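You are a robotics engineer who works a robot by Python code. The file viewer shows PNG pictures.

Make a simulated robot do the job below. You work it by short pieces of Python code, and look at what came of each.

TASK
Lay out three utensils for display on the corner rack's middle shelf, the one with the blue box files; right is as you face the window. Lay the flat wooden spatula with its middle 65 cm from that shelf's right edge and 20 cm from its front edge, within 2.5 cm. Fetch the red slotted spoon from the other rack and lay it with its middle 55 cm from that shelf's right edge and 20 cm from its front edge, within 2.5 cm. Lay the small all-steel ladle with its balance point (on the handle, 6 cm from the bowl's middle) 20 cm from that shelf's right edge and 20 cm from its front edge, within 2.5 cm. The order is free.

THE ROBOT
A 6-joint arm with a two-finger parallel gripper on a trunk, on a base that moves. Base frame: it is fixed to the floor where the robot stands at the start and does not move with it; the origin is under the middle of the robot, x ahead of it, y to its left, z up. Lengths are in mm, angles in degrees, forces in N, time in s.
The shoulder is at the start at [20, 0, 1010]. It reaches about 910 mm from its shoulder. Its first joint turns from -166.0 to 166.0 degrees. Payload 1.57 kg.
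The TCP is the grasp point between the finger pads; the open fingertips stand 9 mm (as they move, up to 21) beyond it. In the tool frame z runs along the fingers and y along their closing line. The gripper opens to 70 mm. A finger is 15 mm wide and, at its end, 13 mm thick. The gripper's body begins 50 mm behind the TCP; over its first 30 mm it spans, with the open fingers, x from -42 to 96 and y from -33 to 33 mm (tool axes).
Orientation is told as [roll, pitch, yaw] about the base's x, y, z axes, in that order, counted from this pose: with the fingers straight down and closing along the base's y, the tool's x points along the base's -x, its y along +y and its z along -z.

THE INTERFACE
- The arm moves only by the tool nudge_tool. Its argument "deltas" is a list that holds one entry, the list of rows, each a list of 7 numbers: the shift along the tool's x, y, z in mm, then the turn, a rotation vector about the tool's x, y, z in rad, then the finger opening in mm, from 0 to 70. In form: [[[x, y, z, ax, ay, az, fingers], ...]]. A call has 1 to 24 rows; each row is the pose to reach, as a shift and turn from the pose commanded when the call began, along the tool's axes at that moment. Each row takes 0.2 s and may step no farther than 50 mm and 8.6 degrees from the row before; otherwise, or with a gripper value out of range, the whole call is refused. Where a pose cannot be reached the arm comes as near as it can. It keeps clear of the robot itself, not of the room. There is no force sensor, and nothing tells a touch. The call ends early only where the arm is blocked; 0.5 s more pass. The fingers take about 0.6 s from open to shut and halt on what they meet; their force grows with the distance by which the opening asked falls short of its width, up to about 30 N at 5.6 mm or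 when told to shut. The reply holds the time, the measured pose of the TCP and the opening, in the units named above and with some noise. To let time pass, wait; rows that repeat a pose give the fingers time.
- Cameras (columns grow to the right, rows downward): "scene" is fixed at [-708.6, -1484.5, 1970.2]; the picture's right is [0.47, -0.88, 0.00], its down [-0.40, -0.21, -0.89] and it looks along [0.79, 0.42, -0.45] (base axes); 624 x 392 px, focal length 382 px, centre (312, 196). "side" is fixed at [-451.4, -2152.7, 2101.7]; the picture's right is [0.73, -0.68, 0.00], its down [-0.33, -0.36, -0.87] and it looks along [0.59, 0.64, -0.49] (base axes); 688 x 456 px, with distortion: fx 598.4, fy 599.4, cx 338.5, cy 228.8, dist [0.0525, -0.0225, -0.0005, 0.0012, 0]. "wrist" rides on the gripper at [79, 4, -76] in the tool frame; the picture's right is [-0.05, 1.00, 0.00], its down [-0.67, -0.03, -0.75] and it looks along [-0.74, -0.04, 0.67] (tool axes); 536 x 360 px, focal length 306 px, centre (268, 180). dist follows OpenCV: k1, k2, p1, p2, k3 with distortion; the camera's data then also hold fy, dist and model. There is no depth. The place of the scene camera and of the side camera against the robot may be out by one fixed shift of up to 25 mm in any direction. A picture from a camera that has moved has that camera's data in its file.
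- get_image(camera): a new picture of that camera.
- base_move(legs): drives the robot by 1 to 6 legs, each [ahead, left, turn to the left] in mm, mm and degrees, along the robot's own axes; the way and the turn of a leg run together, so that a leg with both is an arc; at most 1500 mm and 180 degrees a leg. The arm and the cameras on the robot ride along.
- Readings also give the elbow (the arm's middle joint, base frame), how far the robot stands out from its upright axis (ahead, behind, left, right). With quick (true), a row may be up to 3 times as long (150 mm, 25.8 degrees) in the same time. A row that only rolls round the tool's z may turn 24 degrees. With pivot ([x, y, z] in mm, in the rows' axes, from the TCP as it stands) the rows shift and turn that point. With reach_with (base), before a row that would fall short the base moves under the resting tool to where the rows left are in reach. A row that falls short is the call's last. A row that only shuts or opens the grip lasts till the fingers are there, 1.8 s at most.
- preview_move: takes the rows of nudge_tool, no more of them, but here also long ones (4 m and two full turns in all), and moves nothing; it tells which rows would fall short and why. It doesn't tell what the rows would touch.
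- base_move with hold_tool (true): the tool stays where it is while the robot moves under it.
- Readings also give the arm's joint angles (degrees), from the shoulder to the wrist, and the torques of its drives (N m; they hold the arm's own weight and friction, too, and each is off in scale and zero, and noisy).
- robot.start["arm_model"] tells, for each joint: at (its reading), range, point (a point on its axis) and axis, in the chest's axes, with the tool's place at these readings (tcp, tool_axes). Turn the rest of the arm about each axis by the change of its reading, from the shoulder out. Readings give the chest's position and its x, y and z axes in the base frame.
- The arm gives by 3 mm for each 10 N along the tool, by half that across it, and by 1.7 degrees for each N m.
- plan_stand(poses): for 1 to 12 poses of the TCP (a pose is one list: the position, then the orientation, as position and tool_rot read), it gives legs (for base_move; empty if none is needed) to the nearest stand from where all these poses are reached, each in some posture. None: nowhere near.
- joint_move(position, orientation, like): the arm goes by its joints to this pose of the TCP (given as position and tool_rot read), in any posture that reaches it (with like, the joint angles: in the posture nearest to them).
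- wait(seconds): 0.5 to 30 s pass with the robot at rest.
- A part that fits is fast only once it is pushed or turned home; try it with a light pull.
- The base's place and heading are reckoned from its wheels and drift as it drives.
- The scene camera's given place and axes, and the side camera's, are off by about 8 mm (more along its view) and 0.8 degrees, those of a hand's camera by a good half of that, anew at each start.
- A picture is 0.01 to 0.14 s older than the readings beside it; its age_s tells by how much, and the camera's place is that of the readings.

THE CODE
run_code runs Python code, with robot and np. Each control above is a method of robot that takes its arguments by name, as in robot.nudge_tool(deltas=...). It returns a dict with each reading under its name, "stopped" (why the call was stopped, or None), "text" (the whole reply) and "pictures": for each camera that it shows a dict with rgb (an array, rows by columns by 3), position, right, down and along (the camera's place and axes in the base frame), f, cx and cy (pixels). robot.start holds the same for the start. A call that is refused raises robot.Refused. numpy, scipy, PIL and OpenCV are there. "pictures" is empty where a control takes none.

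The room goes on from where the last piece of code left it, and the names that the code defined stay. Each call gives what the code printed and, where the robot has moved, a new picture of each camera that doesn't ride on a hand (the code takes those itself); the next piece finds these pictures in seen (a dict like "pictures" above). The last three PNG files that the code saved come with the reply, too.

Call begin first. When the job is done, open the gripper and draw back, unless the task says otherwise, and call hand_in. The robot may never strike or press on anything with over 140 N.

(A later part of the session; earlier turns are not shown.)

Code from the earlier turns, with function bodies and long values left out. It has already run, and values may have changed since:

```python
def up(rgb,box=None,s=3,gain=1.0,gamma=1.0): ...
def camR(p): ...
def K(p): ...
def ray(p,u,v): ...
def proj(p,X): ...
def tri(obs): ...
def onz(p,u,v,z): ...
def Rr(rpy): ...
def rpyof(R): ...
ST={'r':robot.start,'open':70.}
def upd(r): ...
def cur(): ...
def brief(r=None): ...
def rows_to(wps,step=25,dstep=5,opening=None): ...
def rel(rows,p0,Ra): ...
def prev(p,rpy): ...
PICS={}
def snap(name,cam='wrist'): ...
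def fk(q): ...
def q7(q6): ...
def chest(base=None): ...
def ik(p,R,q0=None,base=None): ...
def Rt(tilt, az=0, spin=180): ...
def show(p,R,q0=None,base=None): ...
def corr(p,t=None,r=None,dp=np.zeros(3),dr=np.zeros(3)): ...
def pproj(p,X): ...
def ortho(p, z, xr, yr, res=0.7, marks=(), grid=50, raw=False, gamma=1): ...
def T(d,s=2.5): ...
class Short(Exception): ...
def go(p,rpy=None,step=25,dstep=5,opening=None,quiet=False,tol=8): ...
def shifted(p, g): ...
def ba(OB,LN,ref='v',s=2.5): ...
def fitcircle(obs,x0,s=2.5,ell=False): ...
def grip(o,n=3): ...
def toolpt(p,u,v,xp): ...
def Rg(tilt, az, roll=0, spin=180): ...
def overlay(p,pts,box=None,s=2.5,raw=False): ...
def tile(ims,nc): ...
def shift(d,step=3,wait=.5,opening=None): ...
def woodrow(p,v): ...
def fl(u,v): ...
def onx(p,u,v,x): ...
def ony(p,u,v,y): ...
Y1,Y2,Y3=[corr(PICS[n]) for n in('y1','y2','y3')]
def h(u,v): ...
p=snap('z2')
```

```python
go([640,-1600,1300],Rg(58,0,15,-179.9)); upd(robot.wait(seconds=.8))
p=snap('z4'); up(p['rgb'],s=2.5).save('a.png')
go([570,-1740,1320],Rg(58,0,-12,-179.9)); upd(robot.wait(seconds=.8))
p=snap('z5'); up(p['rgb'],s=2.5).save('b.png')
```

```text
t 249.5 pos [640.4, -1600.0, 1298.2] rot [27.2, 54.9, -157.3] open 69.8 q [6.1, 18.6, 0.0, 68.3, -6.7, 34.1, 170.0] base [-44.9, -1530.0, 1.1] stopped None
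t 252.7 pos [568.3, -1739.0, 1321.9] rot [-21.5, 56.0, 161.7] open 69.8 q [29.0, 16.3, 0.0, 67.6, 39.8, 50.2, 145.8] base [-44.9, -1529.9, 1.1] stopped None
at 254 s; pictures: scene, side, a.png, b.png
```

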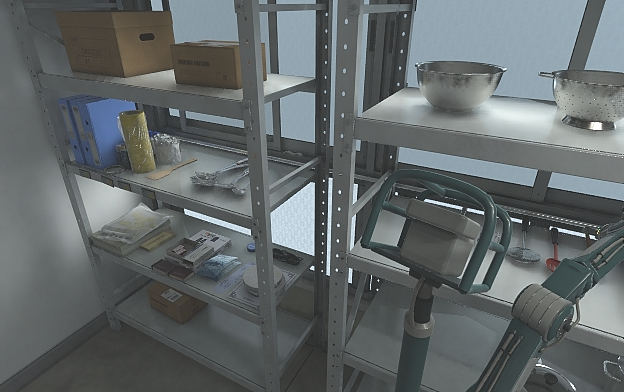

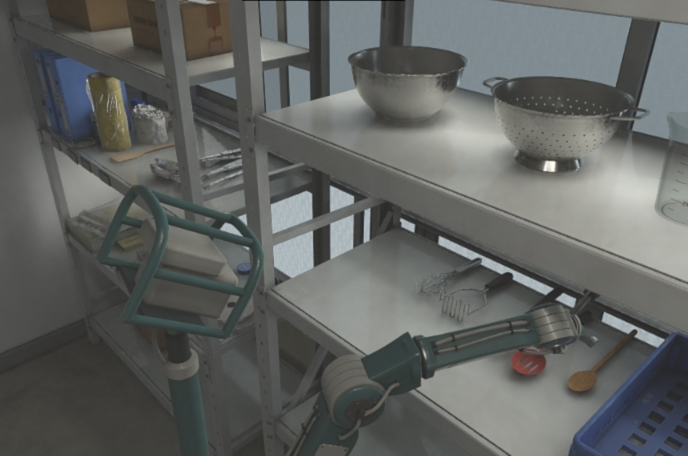

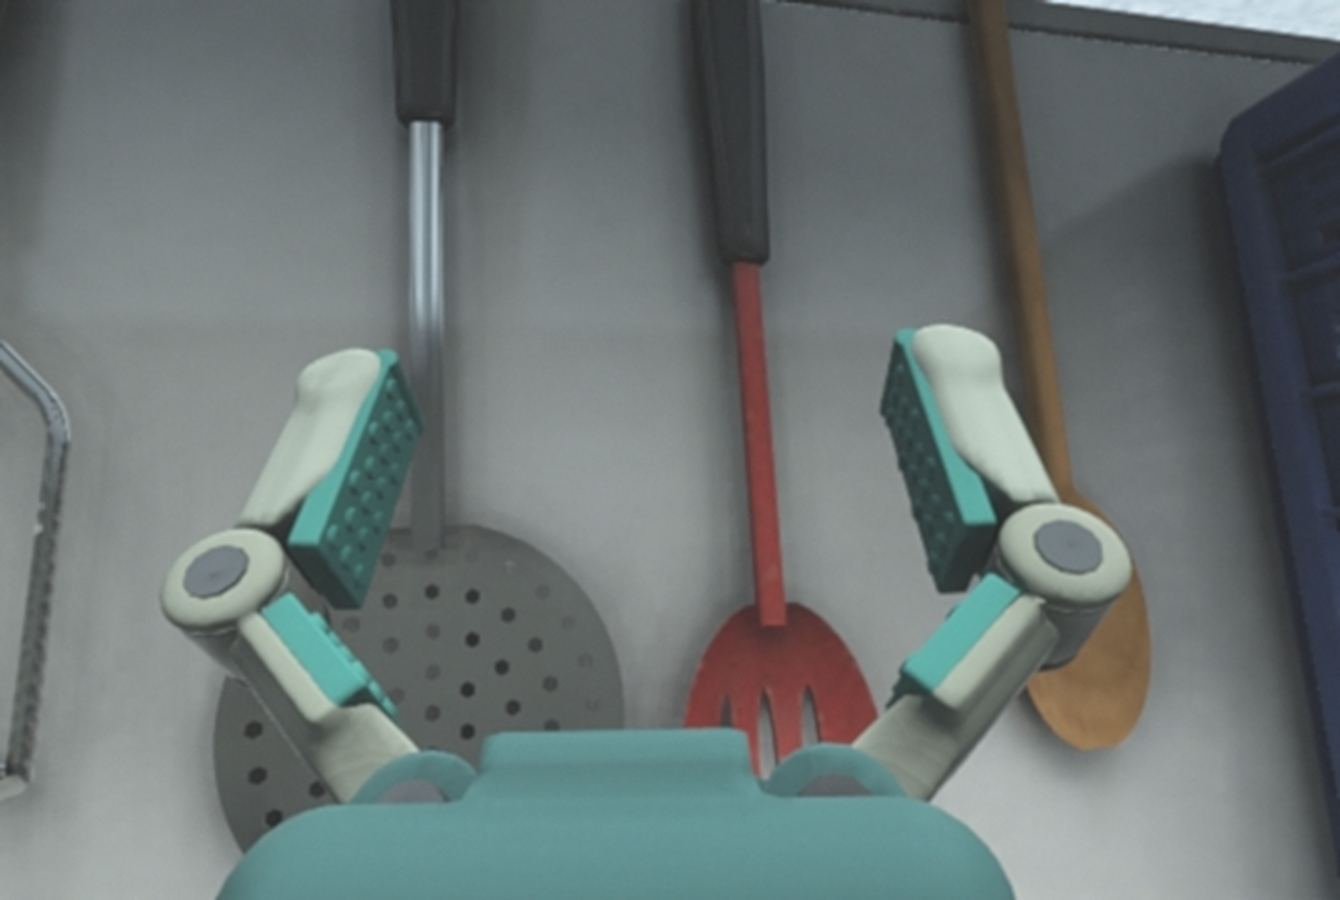

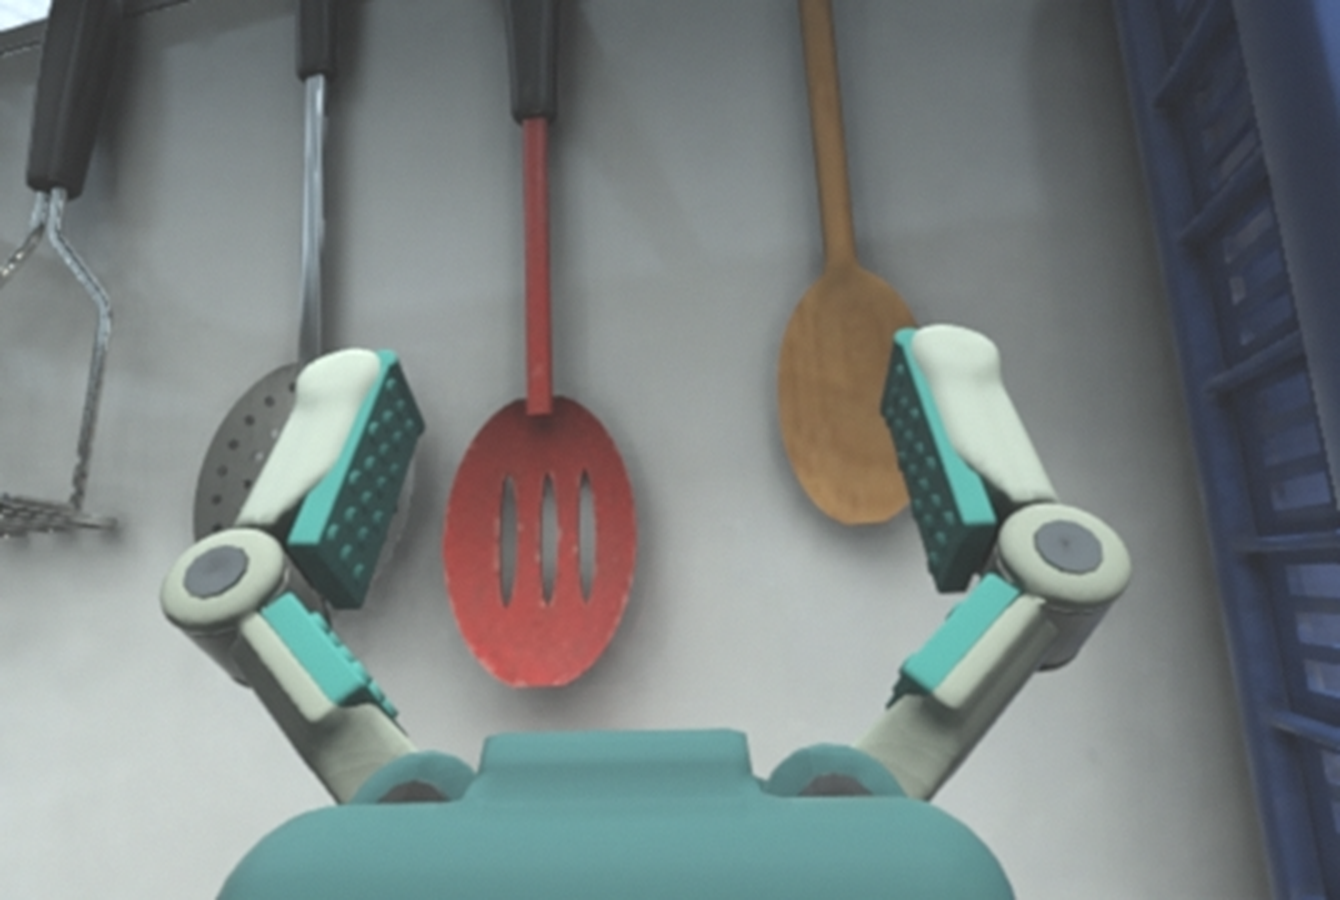

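```python
print('stem/grip',T({'z1':(620,246),'z2':(573,417),'z4':(746,264),'z5':(536,119)}))
print('stem/bowl',T({'z1':(626,521),'z4':(774,625),'z5':(540,413)}))
print('slot top',T({'z1':(627,580),'z4':(765,686),'z5':(548,472)}))
print('slot bottom',T({'z1':(630,715),'z5':(548,605)}))
print('end',T({'z1':(615,11),'z2':(572,110)}))
Z1,Z2,Z4,Z5=[corr(PICS[n]) for n in('z1','z2','z4','z5')]
print('tip',onz(Z5,*h(540,687),1183))
for z in(1158,1163,1168): print('back line',z,[onz(Z1,*h(*a),z) for a in((200,88),(1000,25))],[onz(Z2,*h(*a),z) for a in((200,189),(1000,128))],[onz(Z4,*h(*a),z) for a in((800,4),(1250,55))])
tile([ortho(PICS[n],1178,(490,850),(-1740,-1580),0.4,grid=20) for n in('z1','z2','z4','z5')],4).save('a.png')
q=[12,30,0,50,10,60,165]
for p,R in [([665,-1660,1190],Rt(32,1.5)),([655,-1660,1230],Rt(32,1.5)),([665,-1660,1190],Rt(27,1.5)),([645,-1660,1225],Rt(27,1.5))]: q=show(p,R,q)
```

```text
stem/grip (array([  719.4, -1657.1,  1180.9]), [0.2, 0.1, 0.2, 0.4])
stem/bowl (array([  605.9, -1659.5,  1183. ]), [0.1, 0.1, 0.1])
slot top (array([  586.8, -1658.8,  1173.8]), [0.5, 0.8, 0.4])
slot bottom (array([  540.5, -1660.1,  1178. ]), [0.1, 0.1])
end (array([  840.7, -1654.4,  1181.4]), [0.2, 0.2])
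tip [  514.3 -1659.3  1183. ]
back line 1158 [array([  833.7, -1447.6,  1158. ]), array([  843.7, -1833.6,  1158. ])] [array([  832.5, -1498.7,  1158. ]), array([  842.7, -1818.9,  1158. ])] [array([  838. , -1692.2,  1158. ]), array([  845.2, -1908.2,  1158. ])]
back line 1163 [array([  828.8, -1451.8,  1163. ]), array([  838.6, -1831.1,  1163. ])] [array([  828.5, -1502.6,  1163. ]), array([  838.5, -1816.5,  1163. ])] [array([  833.5, -1689.9,  1163. ]), array([  840.6, -1901.5,  1163. ])]
back line 1168 [array([  823.9, -1455.9,  1168. ]), array([  833.4, -1828.6,  1168. ])] [array([  824.5, -1506.6,  1168. ]), array([  834.3, -1814.1,  1168. ])] [array([  829. , -1687.6,  1168. ]), array([  835.9, -1894.7,  1168. ])]
p [  665. -1660.  1190.] err 0.0 q [ 13.9  38.7   0.   43.7   8.2  66.5 164.5] elbow [  222.6 -1585.2  1267.7] wrist [  563.7 -1662.6  1352. ] cam [  691.8 -1663.3  1296.3]
p [  655. -1660.  1230.] err 0.0 q [ 14.1  39.6   0.   35.5   8.   73.8 165.4] elbow [  226.1 -1587.   1263.8] wrist [  553.7 -1662.6  1392. ] cam [  681.8 -1663.3  1336.3]
p [  665. -1660.  1190.] err 0.0 q [ 13.6  44.5   0.   32.2   6.5  77.1 166.1] elbow [  246.7 -1589.   1240.9] wrist [  578.2 -1662.2  1360.3] cam [  701.  -1663.1  1293.6]
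p [  645. -1660.  1225.] err 0.0 q [ 14.   41.9   0.   30.9   6.6  81.  166.1] elbow [  235.8 -1588.6  1253.3] wrist [  558.2 -1662.2  1395.3] cam [  681.  -1663.1  1328.6]
at 254 s; pictures: a.png
```

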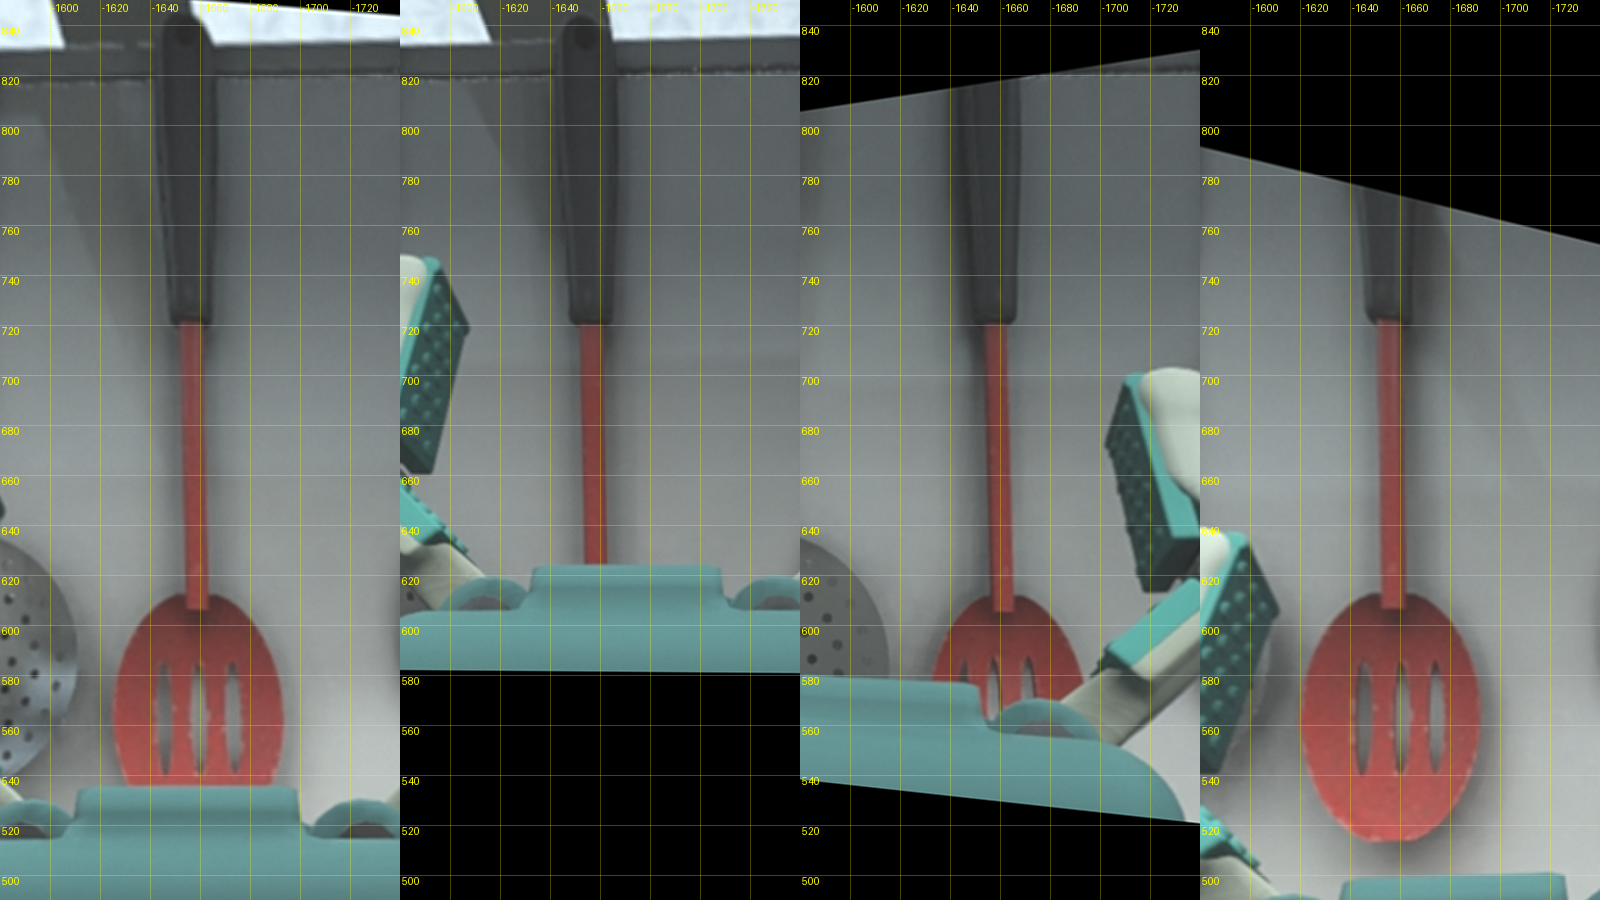

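```python
RK=Rt(34,1.2,-179.9)
go([620,-1660,1275],Rt(40,1.2,-179.9),opening=24)
go([660,-1658,1225],RK,step=15)
go([678,-1657.8,1200],RK,step=8); upd(robot.wait(seconds=.8)); brief(); t0=ST['r']['joint torques'][1]; print(ST['r']['joint torques'])
p=snap('z6'); a=overlay(p,[[690,-1657.7,1181.5],[719.4,-1657.1,1181],[606,-1659.5,1183]],s=2); a.save('a.png')
for i in range(9):
    r=shift([0,0,-1.3])
    if r['joint torques'][1]>t0+1.5 or r['position'][2]<1190: break
p=snap('z7'); overlay(p,[[690,-1657.7,1181.5],[719.4,-1657.1,1181],[606,-1659.5,1183]],s=2).save('b.png')
```

```text
t 255.0 pos [619.8, -1659.0, 1273.8] rot [-0.4, 40.0, -178.8] open 23.6 q [15.5, 26.7, 0.0, 52.3, 11.6, 62.5, 162.5] base [-44.9, -1529.9, 1.1] stopped None
t 257.2 pos [660.9, -1659.1, 1228.7] rot [0.5, 34.3, -178.4] open 23.6 q [14.1, 38.1, 0.0, 39.1, 8.2, 69.3, 165.0] base [-44.9, -1529.9, 1.1] stopped None
t 258.7 pos [678.2, -1659.0, 1200.0] rot [-0.1, 34.0, -178.7] open 23.6 q [13.6, 41.0, 0.0, 38.7, 8.4, 67.2, 165.2] base [-44.9, -1529.9, 1.1] stopped None
t 259.5 pos [678.1, -1659.1, 1200.3] rot [-0.1, 34.0, -178.7] open 23.6 q [13.6, 41.0, 0.0, 38.7, 8.4, 67.2, 165.2] base [-44.9, -1529.9, 1.1] stopped None
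[-0.24, -25.83, -1.21, -8.24, 0.11, -0.63, 0.09]
[677.6, -1659.8, 1197.0] [-0.1, 34.0, -178.7] 23.6 [0.02, -25.51, -1.26, -8.19, 0.12, -0.61, 0.11]
[678.3, -1658.2, 1195.7] [-0.1, 34.0, -178.7] 23.6 [-0.16, -25.74, -1.21, -8.24, 0.13, -0.62, 0.1]
[677.1, -1658.7, 1195.1] [-0.1, 34.0, -178.7] 23.6 [-0.12, -25.57, -1.3, -8.44, 0.12, -0.63, 0.09]
[677.1, -1658.2, 1194.5] [-0.1, 34.0, -178.7] 23.6 [-0.13, -25.6, -1.25, -8.35, 0.15, -0.6, 0.1]
[677.3, -1658.7, 1192.0] [-0.1, 34.0, -178.7] 23.6 [-0.14, -25.71, -1.23, -8.21, 0.13, -0.61, 0.12]
[678.0, -1660.2, 1190.9] [0.0, 34.1, -178.7] 23.6 [0.26, -24.48, -1.2, -7.59, 0.02, -0.4, 0.11]
[677.9, -1660.1, 1190.9] [0.0, 34.1, -178.7] 23.6 [-0.57, -23.46, -1.11, -6.56, 0.1, -0.05, 0.09]
at 267 s; pictures: scene, side, a.png, b.png
```

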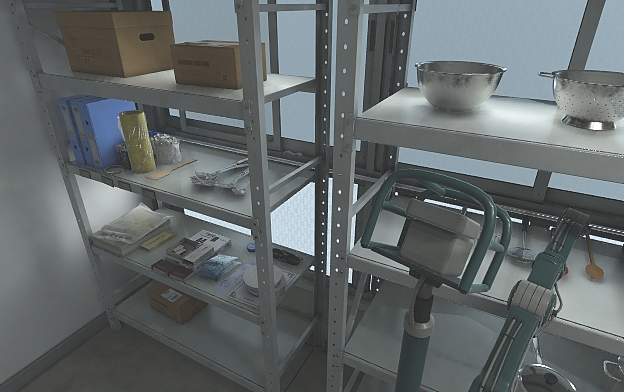

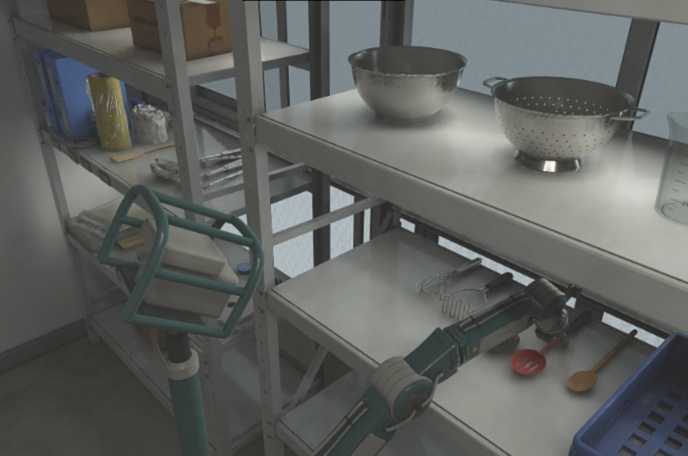

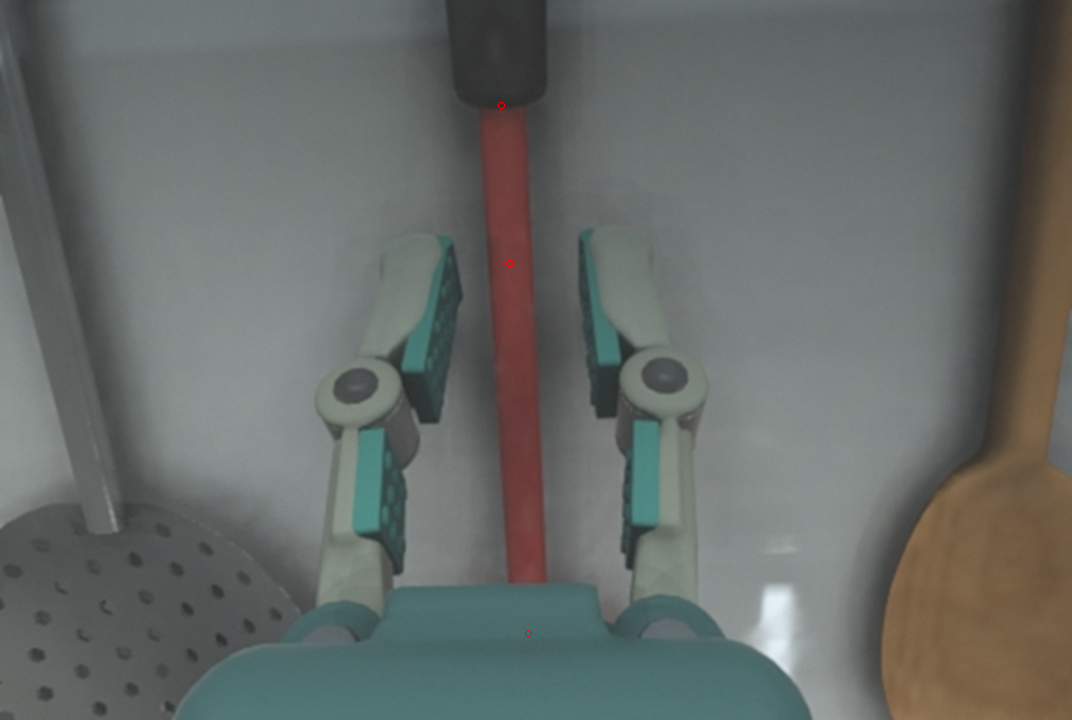

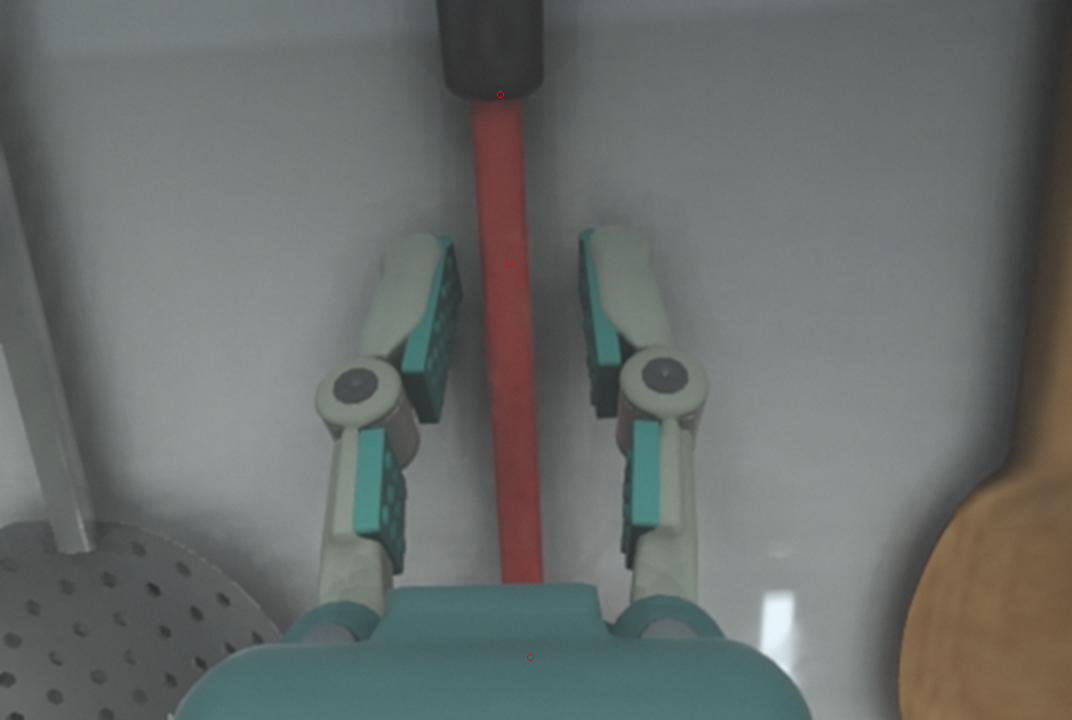

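```python
shift([0,1.5,4],step=2)
grip(13,3); grip(0,6); upd(robot.wait(seconds=.8)); brief(); print(ST['r']['joint torques']); P3,R3=cur()
p=snap('z8'); a=up(p['rgb'],(170,0,350,310),s=2.4)
shift([-2,0,8],step=1.5)
p=snap('z9'); b=up(p['rgb'],(170,0,350,310),s=2.4)
shift([-15,0,17],step=4)
p=snap('z10'); c=up(p['rgb'],(170,0,350,310),s=2.4)
tile([a,b,c],3).save('a.png')
up(robot.get_image(camera='side')['pictures']['side']['rgb'],(470,260,660,410),s=6).save('b.png')
```

```text
[678.8, -1657.1, 1193.4] [-0.1, 34.0, -178.7] 23.6 [-0.12, -26.12, -1.21, -8.16, 0.12, -0.6, 0.09]
opening 12.3
opening 9.3
t 271.9 pos [678.7, -1658.0, 1194.7] rot [-0.1, 33.8, -178.7] open 9.3 q [13.5, 40.7, 0.0, 40.1, 8.4, 66.1, 165.2] base [-44.9, -1529.9, 1.1] stopped None
[-0.14, -24.95, -1.07, -7.83, 0.11, -0.45, 0.12]
[675.9, -1657.2, 1201.2] [-0.1, 33.8, -178.7] 9.3 [0.04, -26.24, -1.4, -8.47, 0.11, -0.69, 0.11]
[661.8, -1657.1, 1219.2] [-0.1, 33.8, -178.7] 9.3 [-0.16, -25.3, -1.24, -8.25, 0.14, -0.71, 0.11]
at 276 s; pictures: scene, side, a.png, b.png
```

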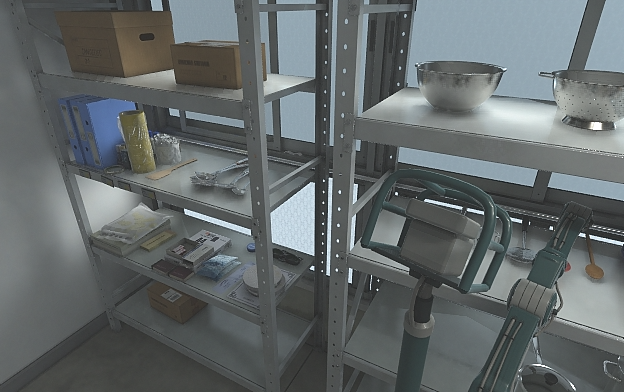

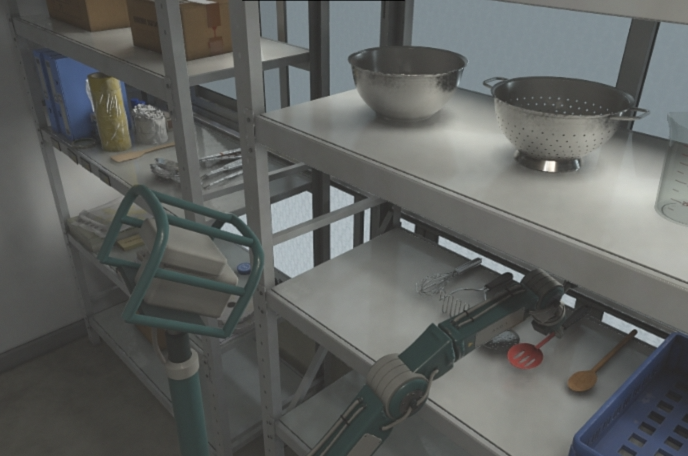

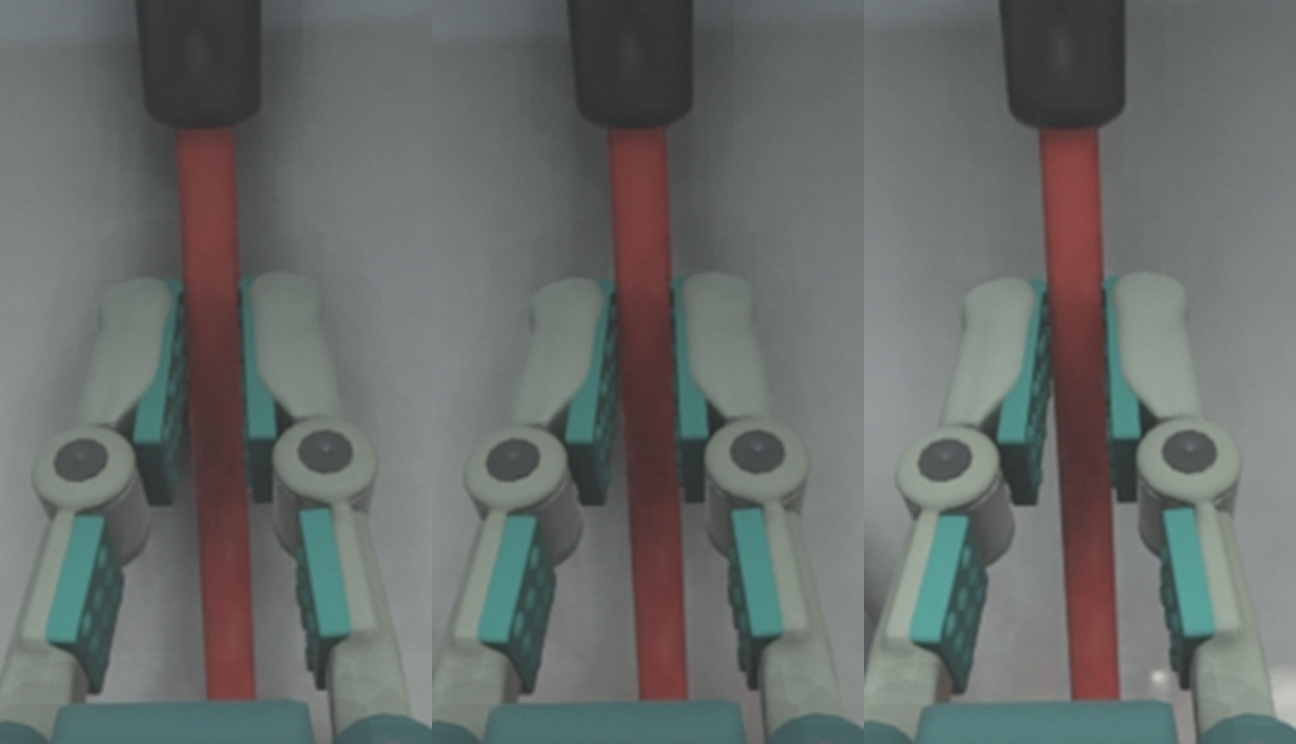

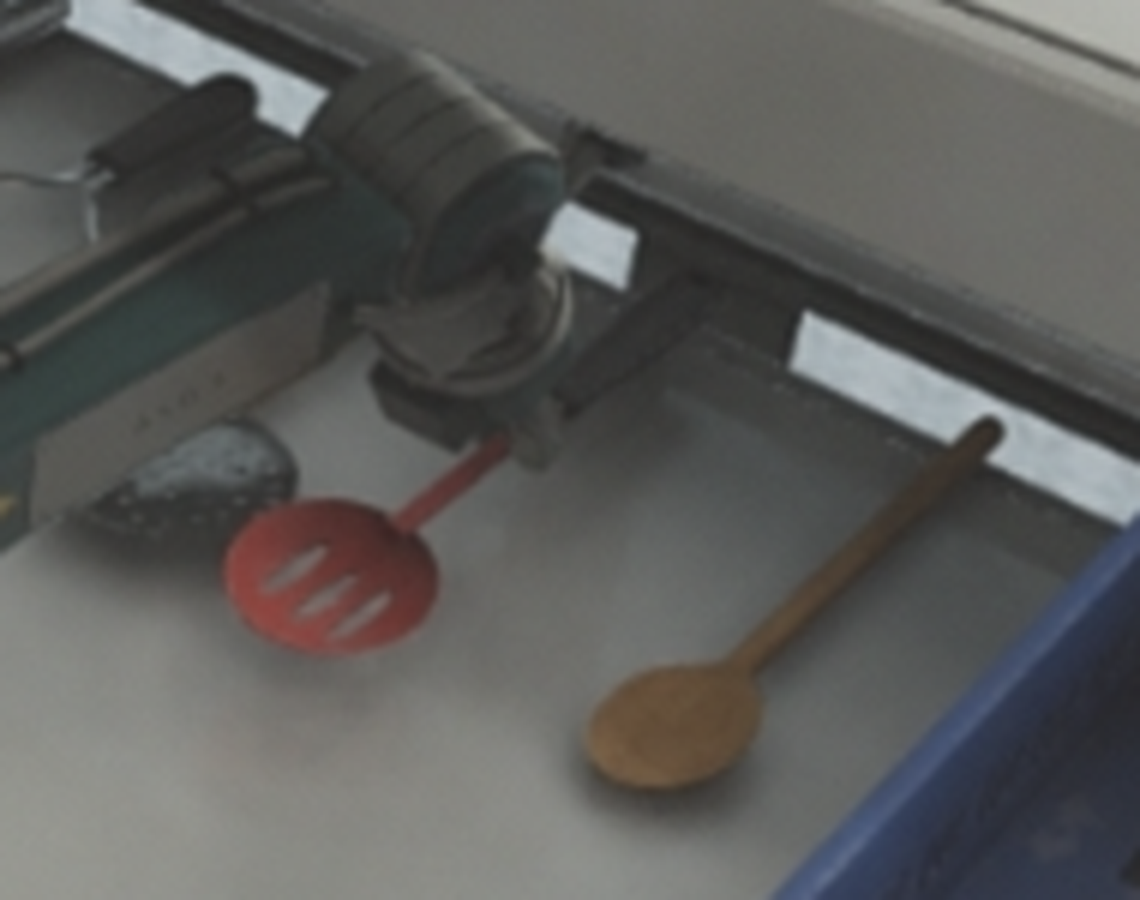

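```python
go([600,-1660,1270],RK,step=12)
go([450,-1690,1300],RK,step=18)
go([365,-1720,1305],RK,step=18)
r=upd(robot.base_move(legs=[[-310,0,0]]));brief();upd(robot.wait(seconds=2)); print(ST['r']['text'])
p=snap('z11'); up(p['rgb'],s=2,gamma=.75).save('a.png')
```

```text
t 277.6 pos [600.1, -1660.8, 1269.7] rot [-0.2, 33.8, -178.7] open 9.3 q [15.5, 26.0, 0.0, 52.1, 9.4, 69.2, 163.5] base [-44.9, -1529.9, 1.1] stopped None
t 279.9 pos [448.3, -1686.9, 1300.5] rot [0.6, 34.3, -178.8] open 9.3 q [24.5, 2.2, 0.0, 79.5, 14.2, 66.9, 153.7] base [-45.0, -1529.9, 1.1] stopped None
t 281.9 pos [368.0, -1721.4, 1303.8] rot [0.1, 34.1, -178.6] open 9.3 q [35.1, -6.1, 0.0, 87.8, 20.2, 70.5, 142.5] base [-44.9, -1529.9, 1.1] stopped None
t 284.1 pos [61.4, -1721.4, 1303.7] rot [0.0, 34.1, -177.7] open 9.3 q [35.1, -6.1, 0.0, 87.9, 20.2, 70.5, 142.5] base [-359.3, -1536.3, 2.2] stopped None
time: 286.1
position: [61.2, -1721.3, 1303.8]
tool_rot: [0.0, 34.1, -177.7]
opening: 9.3
joint angles: [35.1, -6.1, 0.0, 87.9, 20.2, 70.5, 142.5]
joint torques: [-0.1, -11.14, -1.22, -8.67, 0.43, -0.55, 0.1]
elbow: [-339.1, -1531.9, 1375.5]
robot x, y, heading: [-359.4, -1536.3, 2.2]
stands out: [452.0, 371.0, 335.0, 335.0]
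chest position: [-357.2, -1537.5, 1009.4]
chest axes: [[0.9994, 0.0343, -0.0007], [-0.0343, 0.9994, -0.0002], [0.0006, 0.0002, 1.0]]
at 286 s; pictures: scene, side, a.png
```

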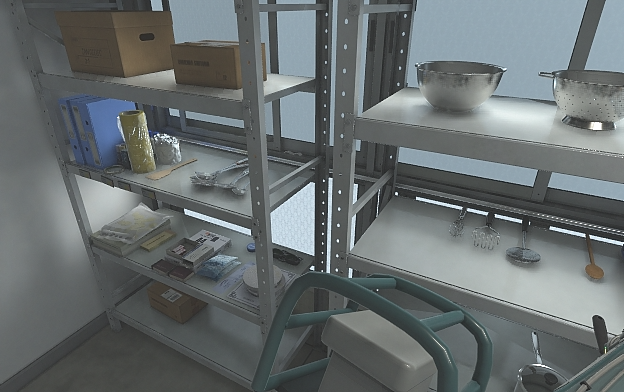

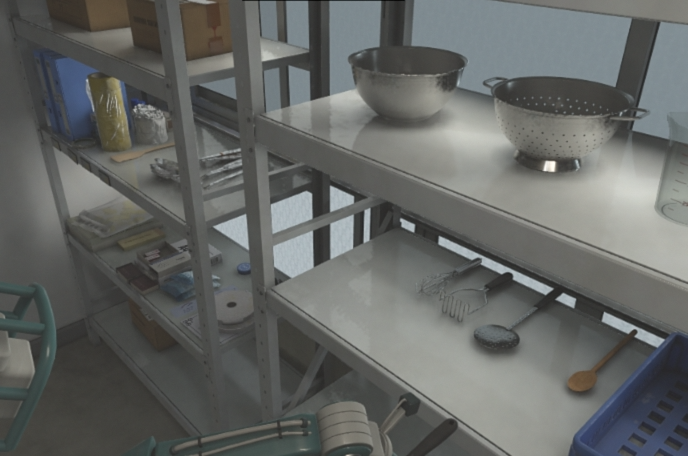

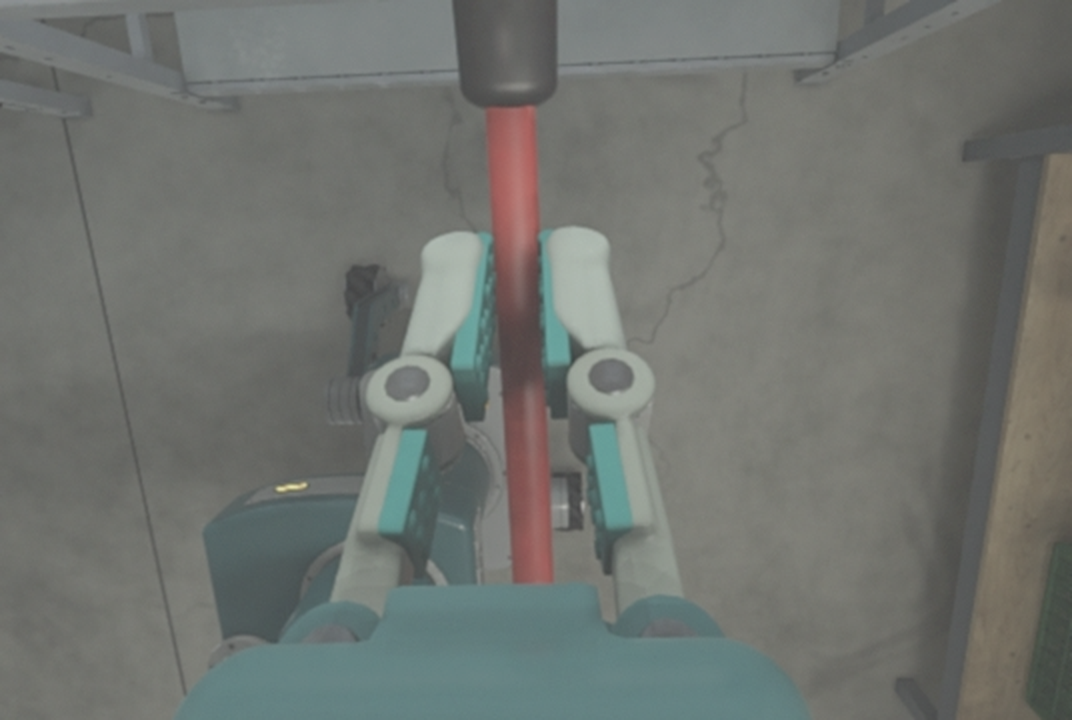

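```python
go([61,-1721,1345],cur()[1],step=15)
r=upd(robot.base_move(legs=[[0,1250,0]]));brief();upd(robot.wait(seconds=3)); print(ST['r']['chest position'],ST['r']['chest axes'])
p=snap('s1'); up(p['rgb'],s=2.5,gamma=.75).save('a.png')
```

```text
t 287.2 pos [58.0, -1721.5, 1343.8] rot [0.0, 34.1, -177.7] open 9.3 q [35.3, -4.5, 0.0, 79.4, 19.6, 77.0, 144.7] base [-359.4, -1536.3, 2.2] stopped None
t 293.3 pos [13.9, -475.6, 1343.7] rot [0.1, 34.2, -176.0] open 9.3 q [35.6, -4.3, 0.0, 79.2, 19.8, 77.0, 144.5] base [-404.7, -301.6, 3.7] stopped None
[-408.1, -303.2, 1008.4] [[0.9979, 0.0642, -0.0007], [-0.0642, 0.9979, -0.0001], [0.0007, 0.0002, 1.0]]
at 296 s; pictures: scene, side, a.png
```

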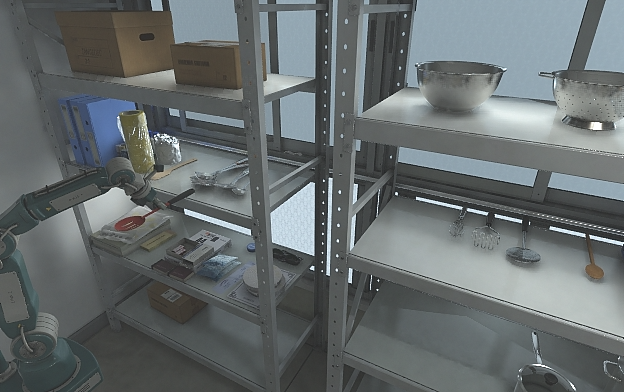

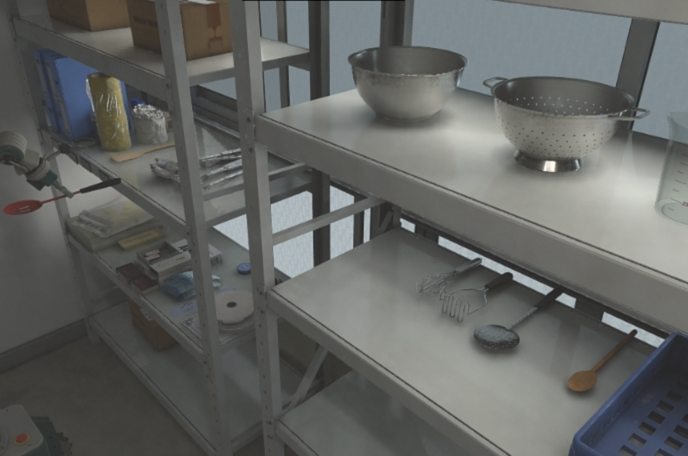

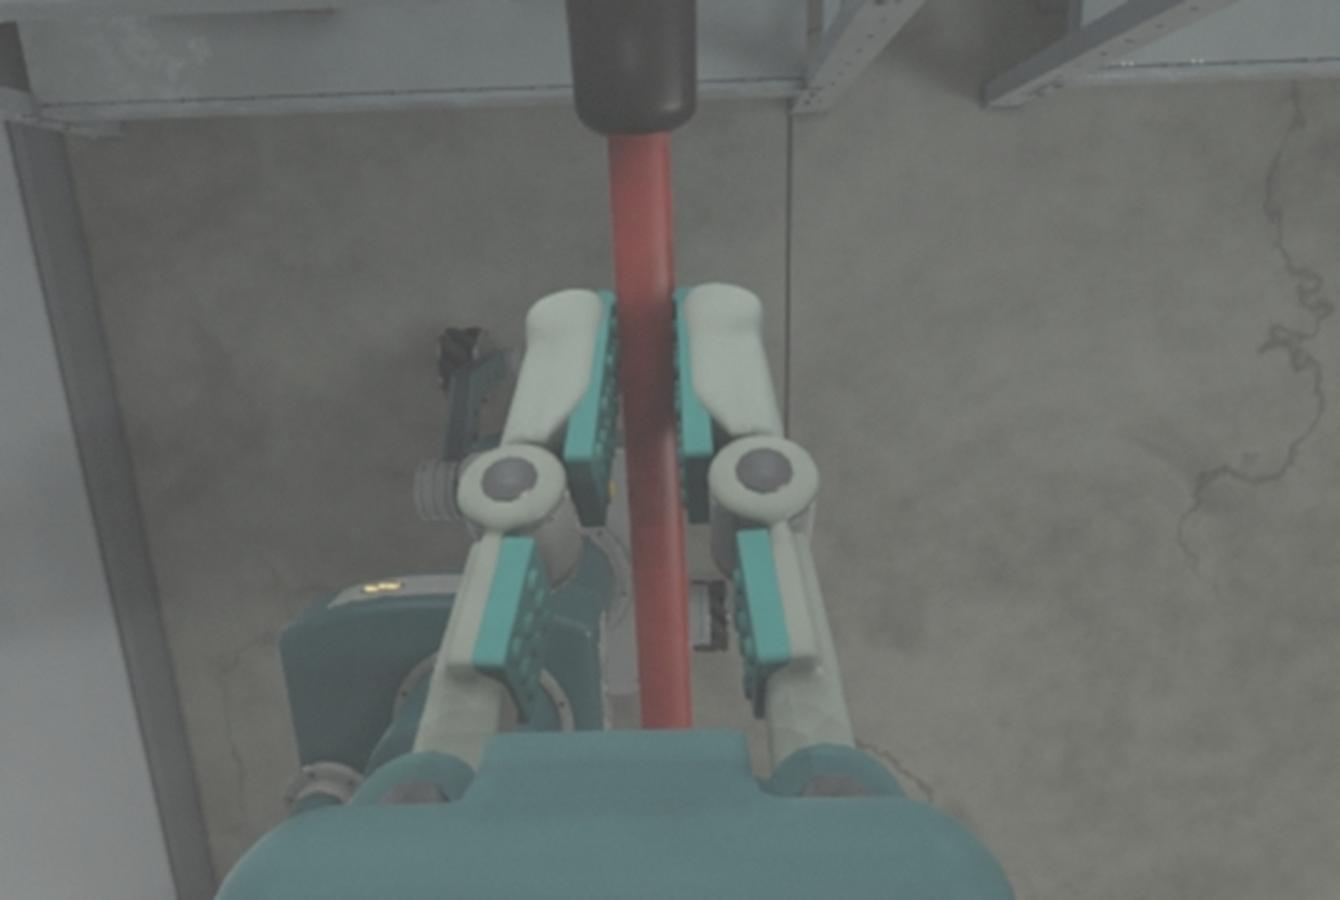

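```python
S1=corr(PICS['s1']); c_,C_=chest()
def loc(X): return (C_.T@(X-c_))[:2]
for nm,a,z in[('R foot',(792,112),0),('L foot',(122,135),0),('wall',(72,200),0),('wall',(210,880),0),('joint',(790,130),0),('joint',(787,420),0),('beam',(100,119),190),('beam',(780,97),190),('beam2',(1100,84),150),('beam2',(1330,78),150)]:
    X=onz(S1,*h(*a),z);print(nm,X,loc(X))
```

```text
R foot [ 287.3 -644.6    0. ] [ 672.7 -385.2]
L foot [228.5 562.    0. ] [691.5 822.7]
wall [114.  674.5   0. ] [584.5 942.2]
wall [-1398.5   607.6     0. ] [-929.1  972.6]
joint [ 257.8 -642.9    0. ] [ 643.4 -381.6]
joint [-263.5 -668.7    0. ] [ 121.5 -373.9]
beam [226.3 456.6 190. ] [682.4 717.6]
beam [ 275.2 -604.   190. ] [ 663.1 -344. ]
beam2 [  309.2 -1097.7   150. ] [ 665.4 -838.8]
beam2 [  323.  -1441.2   150. ] [  657.1 -1182.5]
at 296 s; pictures: none, as the robot has not moved
```

```python
r=upd(robot.base_move(legs=[[0,0,-0.9],[230,290,0]]));brief();upd(robot.wait(seconds=3)); print(ST['r']['chest position'],ST['r']['chest axes'])
p=snap('s2'); up(p['rgb'],s=2.5,gamma=.85).save('a.png')
```

```text
t 299.6 pos [229.8, -175.9, 1344.3] rot [0.0, 34.0, -176.6] open 9.3 q [35.3, -4.5, 0.0, 79.4, 19.6, 77.0, 144.7] base [-191.6, 0.3, 2.9] stopped None
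[-189.7, 0.3, 1008.8] [[0.9987, 0.0519, -0.0007], [-0.0519, 0.9987, -0.0001], [0.0007, 0.0002, 1.0]]
at 303 s; pictures: scene, side, a.png
```

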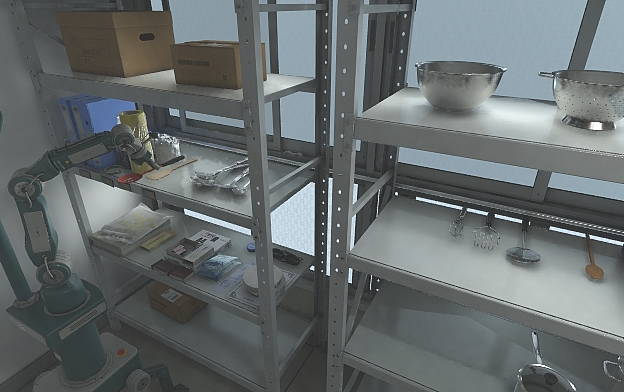

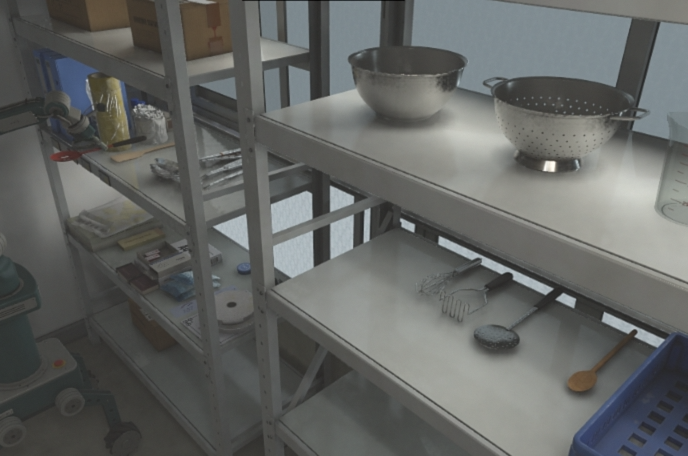

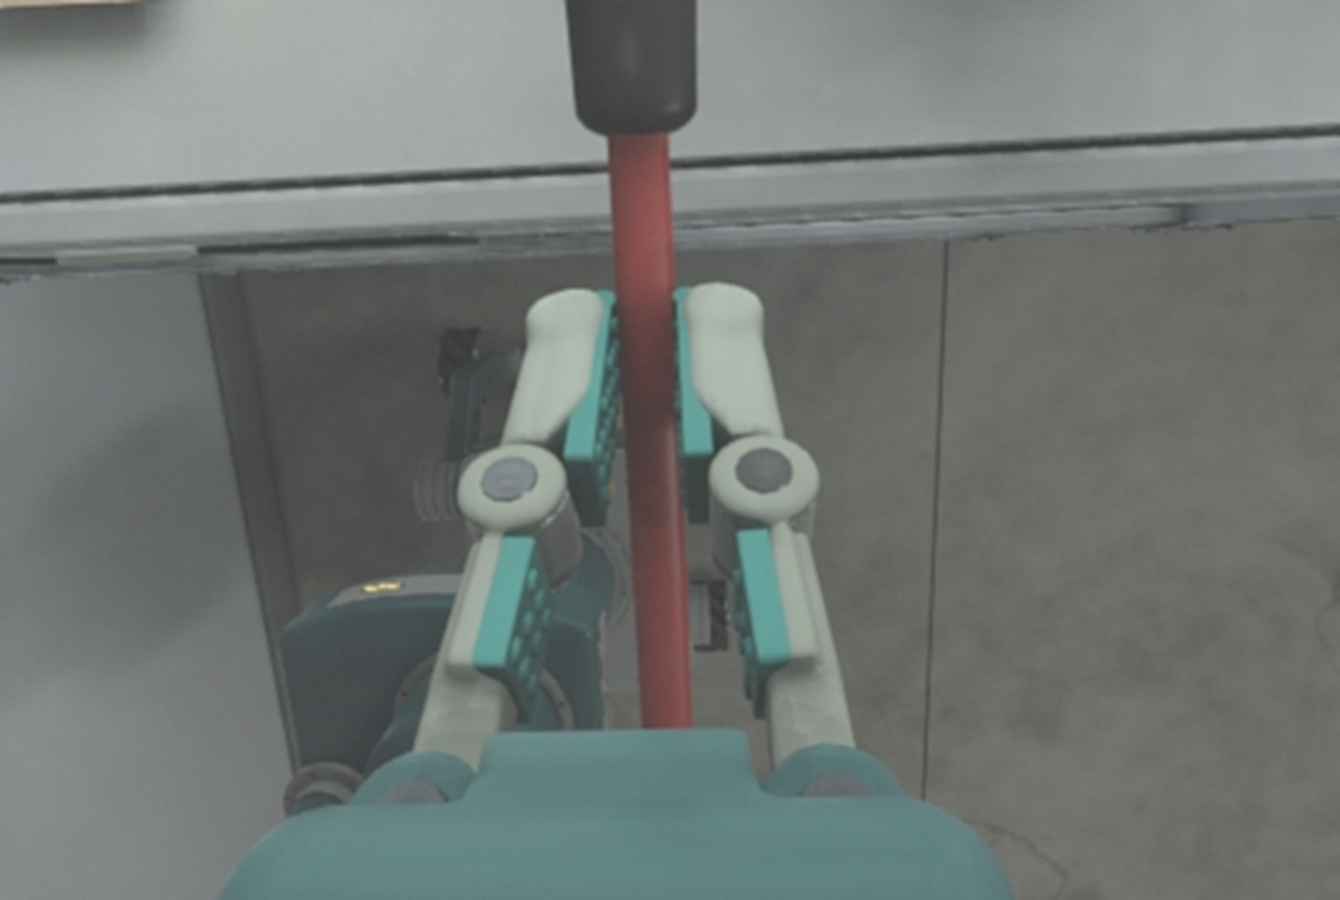

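```python
S2=corr(PICS['s2']); c_,C_=chest()
A=onz(S2,*h(0,200),1198);B=onz(S2,*h(1340,129),1198);print(A,B,loc(A),loc(B))
ang=np.degrees(np.arctan2(-(A-B)[0],(A-B)[1]));print('rack az in odo',ang)
print('spatula corner',onz(S2,*h(135,2),1205))
q=ST['r']['joint angles']
for p,R in [([480,-130,1340],Rt(44,ang,-179.9)),([540,-150,1320],Rt(46,ang,-179.9)),([490,-95,1222],Rt(34,ang,-179.9))]: q=show(p,R,q)
go([400,-140,1345],Rt(42,ang,-179.9),step=15,dstep=2); upd(robot.wait(seconds=.8))
p=snap('s3'); up(p['rgb'],s=2.5).save('a.png')
go([520,-140,1330],Rt(52,ang,-179.9),step=15,dstep=2); upd(robot.wait(seconds=.8))
p=snap('s4'); up(p['rgb'],s=2.5).save('b.png')
```

```text
[ 268.6   37.5 1198. ] [ 292.4 -377.  1198. ] [459.5  13.3] [ 461.8 -401.9]
rack az in odo 3.2821521852379894
spatula corner [ 323.7  -20.5 1205. ]
p [ 480. -130. 1340.] err 0.0 q [ 18.1  32.2   0.   33.6  13.3  72.2 162.3] elbow [  47.4  -56.7 1296.1] wrist [ 347.5 -137.5 1477.4] cam [ 484.3 -133.6 1449.6]
p [ 540. -150. 1320.] err 12.7 q [ 18.5  47.4   0.   12.1  13.9  74.  163.3] elbow [ 111.6  -76.6 1226.9] wrist [ 390.1 -154.  1441.3] cam [ 540.4 -153.8 1429.6]
p [ 490.  -95. 1222.] err 0.0 q [ 13.5  29.3   0.   55.    8.7  62.8 164.4] elbow [  37.   -36.6 1307. ] wrist [ 383.3 -101.1 1380.4] cam [ 513.2  -97.5 1329.2]
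t 305.6 pos [400.1, -140.4, 1347.0] rot [0.1, 42.3, -176.8] open 9.3 q [21.5, 15.6, 0.0, 57.3, 15.6, 67.6, 157.5] base [-191.5, 0.1, 2.9] stopped None
t 309.2 pos [519.2, -140.9, 1331.3] rot [0.2, 51.8, -176.3] open 9.3 q [18.5, 34.7, 0.0, 34.2, 16.9, 61.8, 159.7] base [-191.5, 0.1, 2.9] stopped None
at 310 s; pictures: scene, side, a.png, b.png
```

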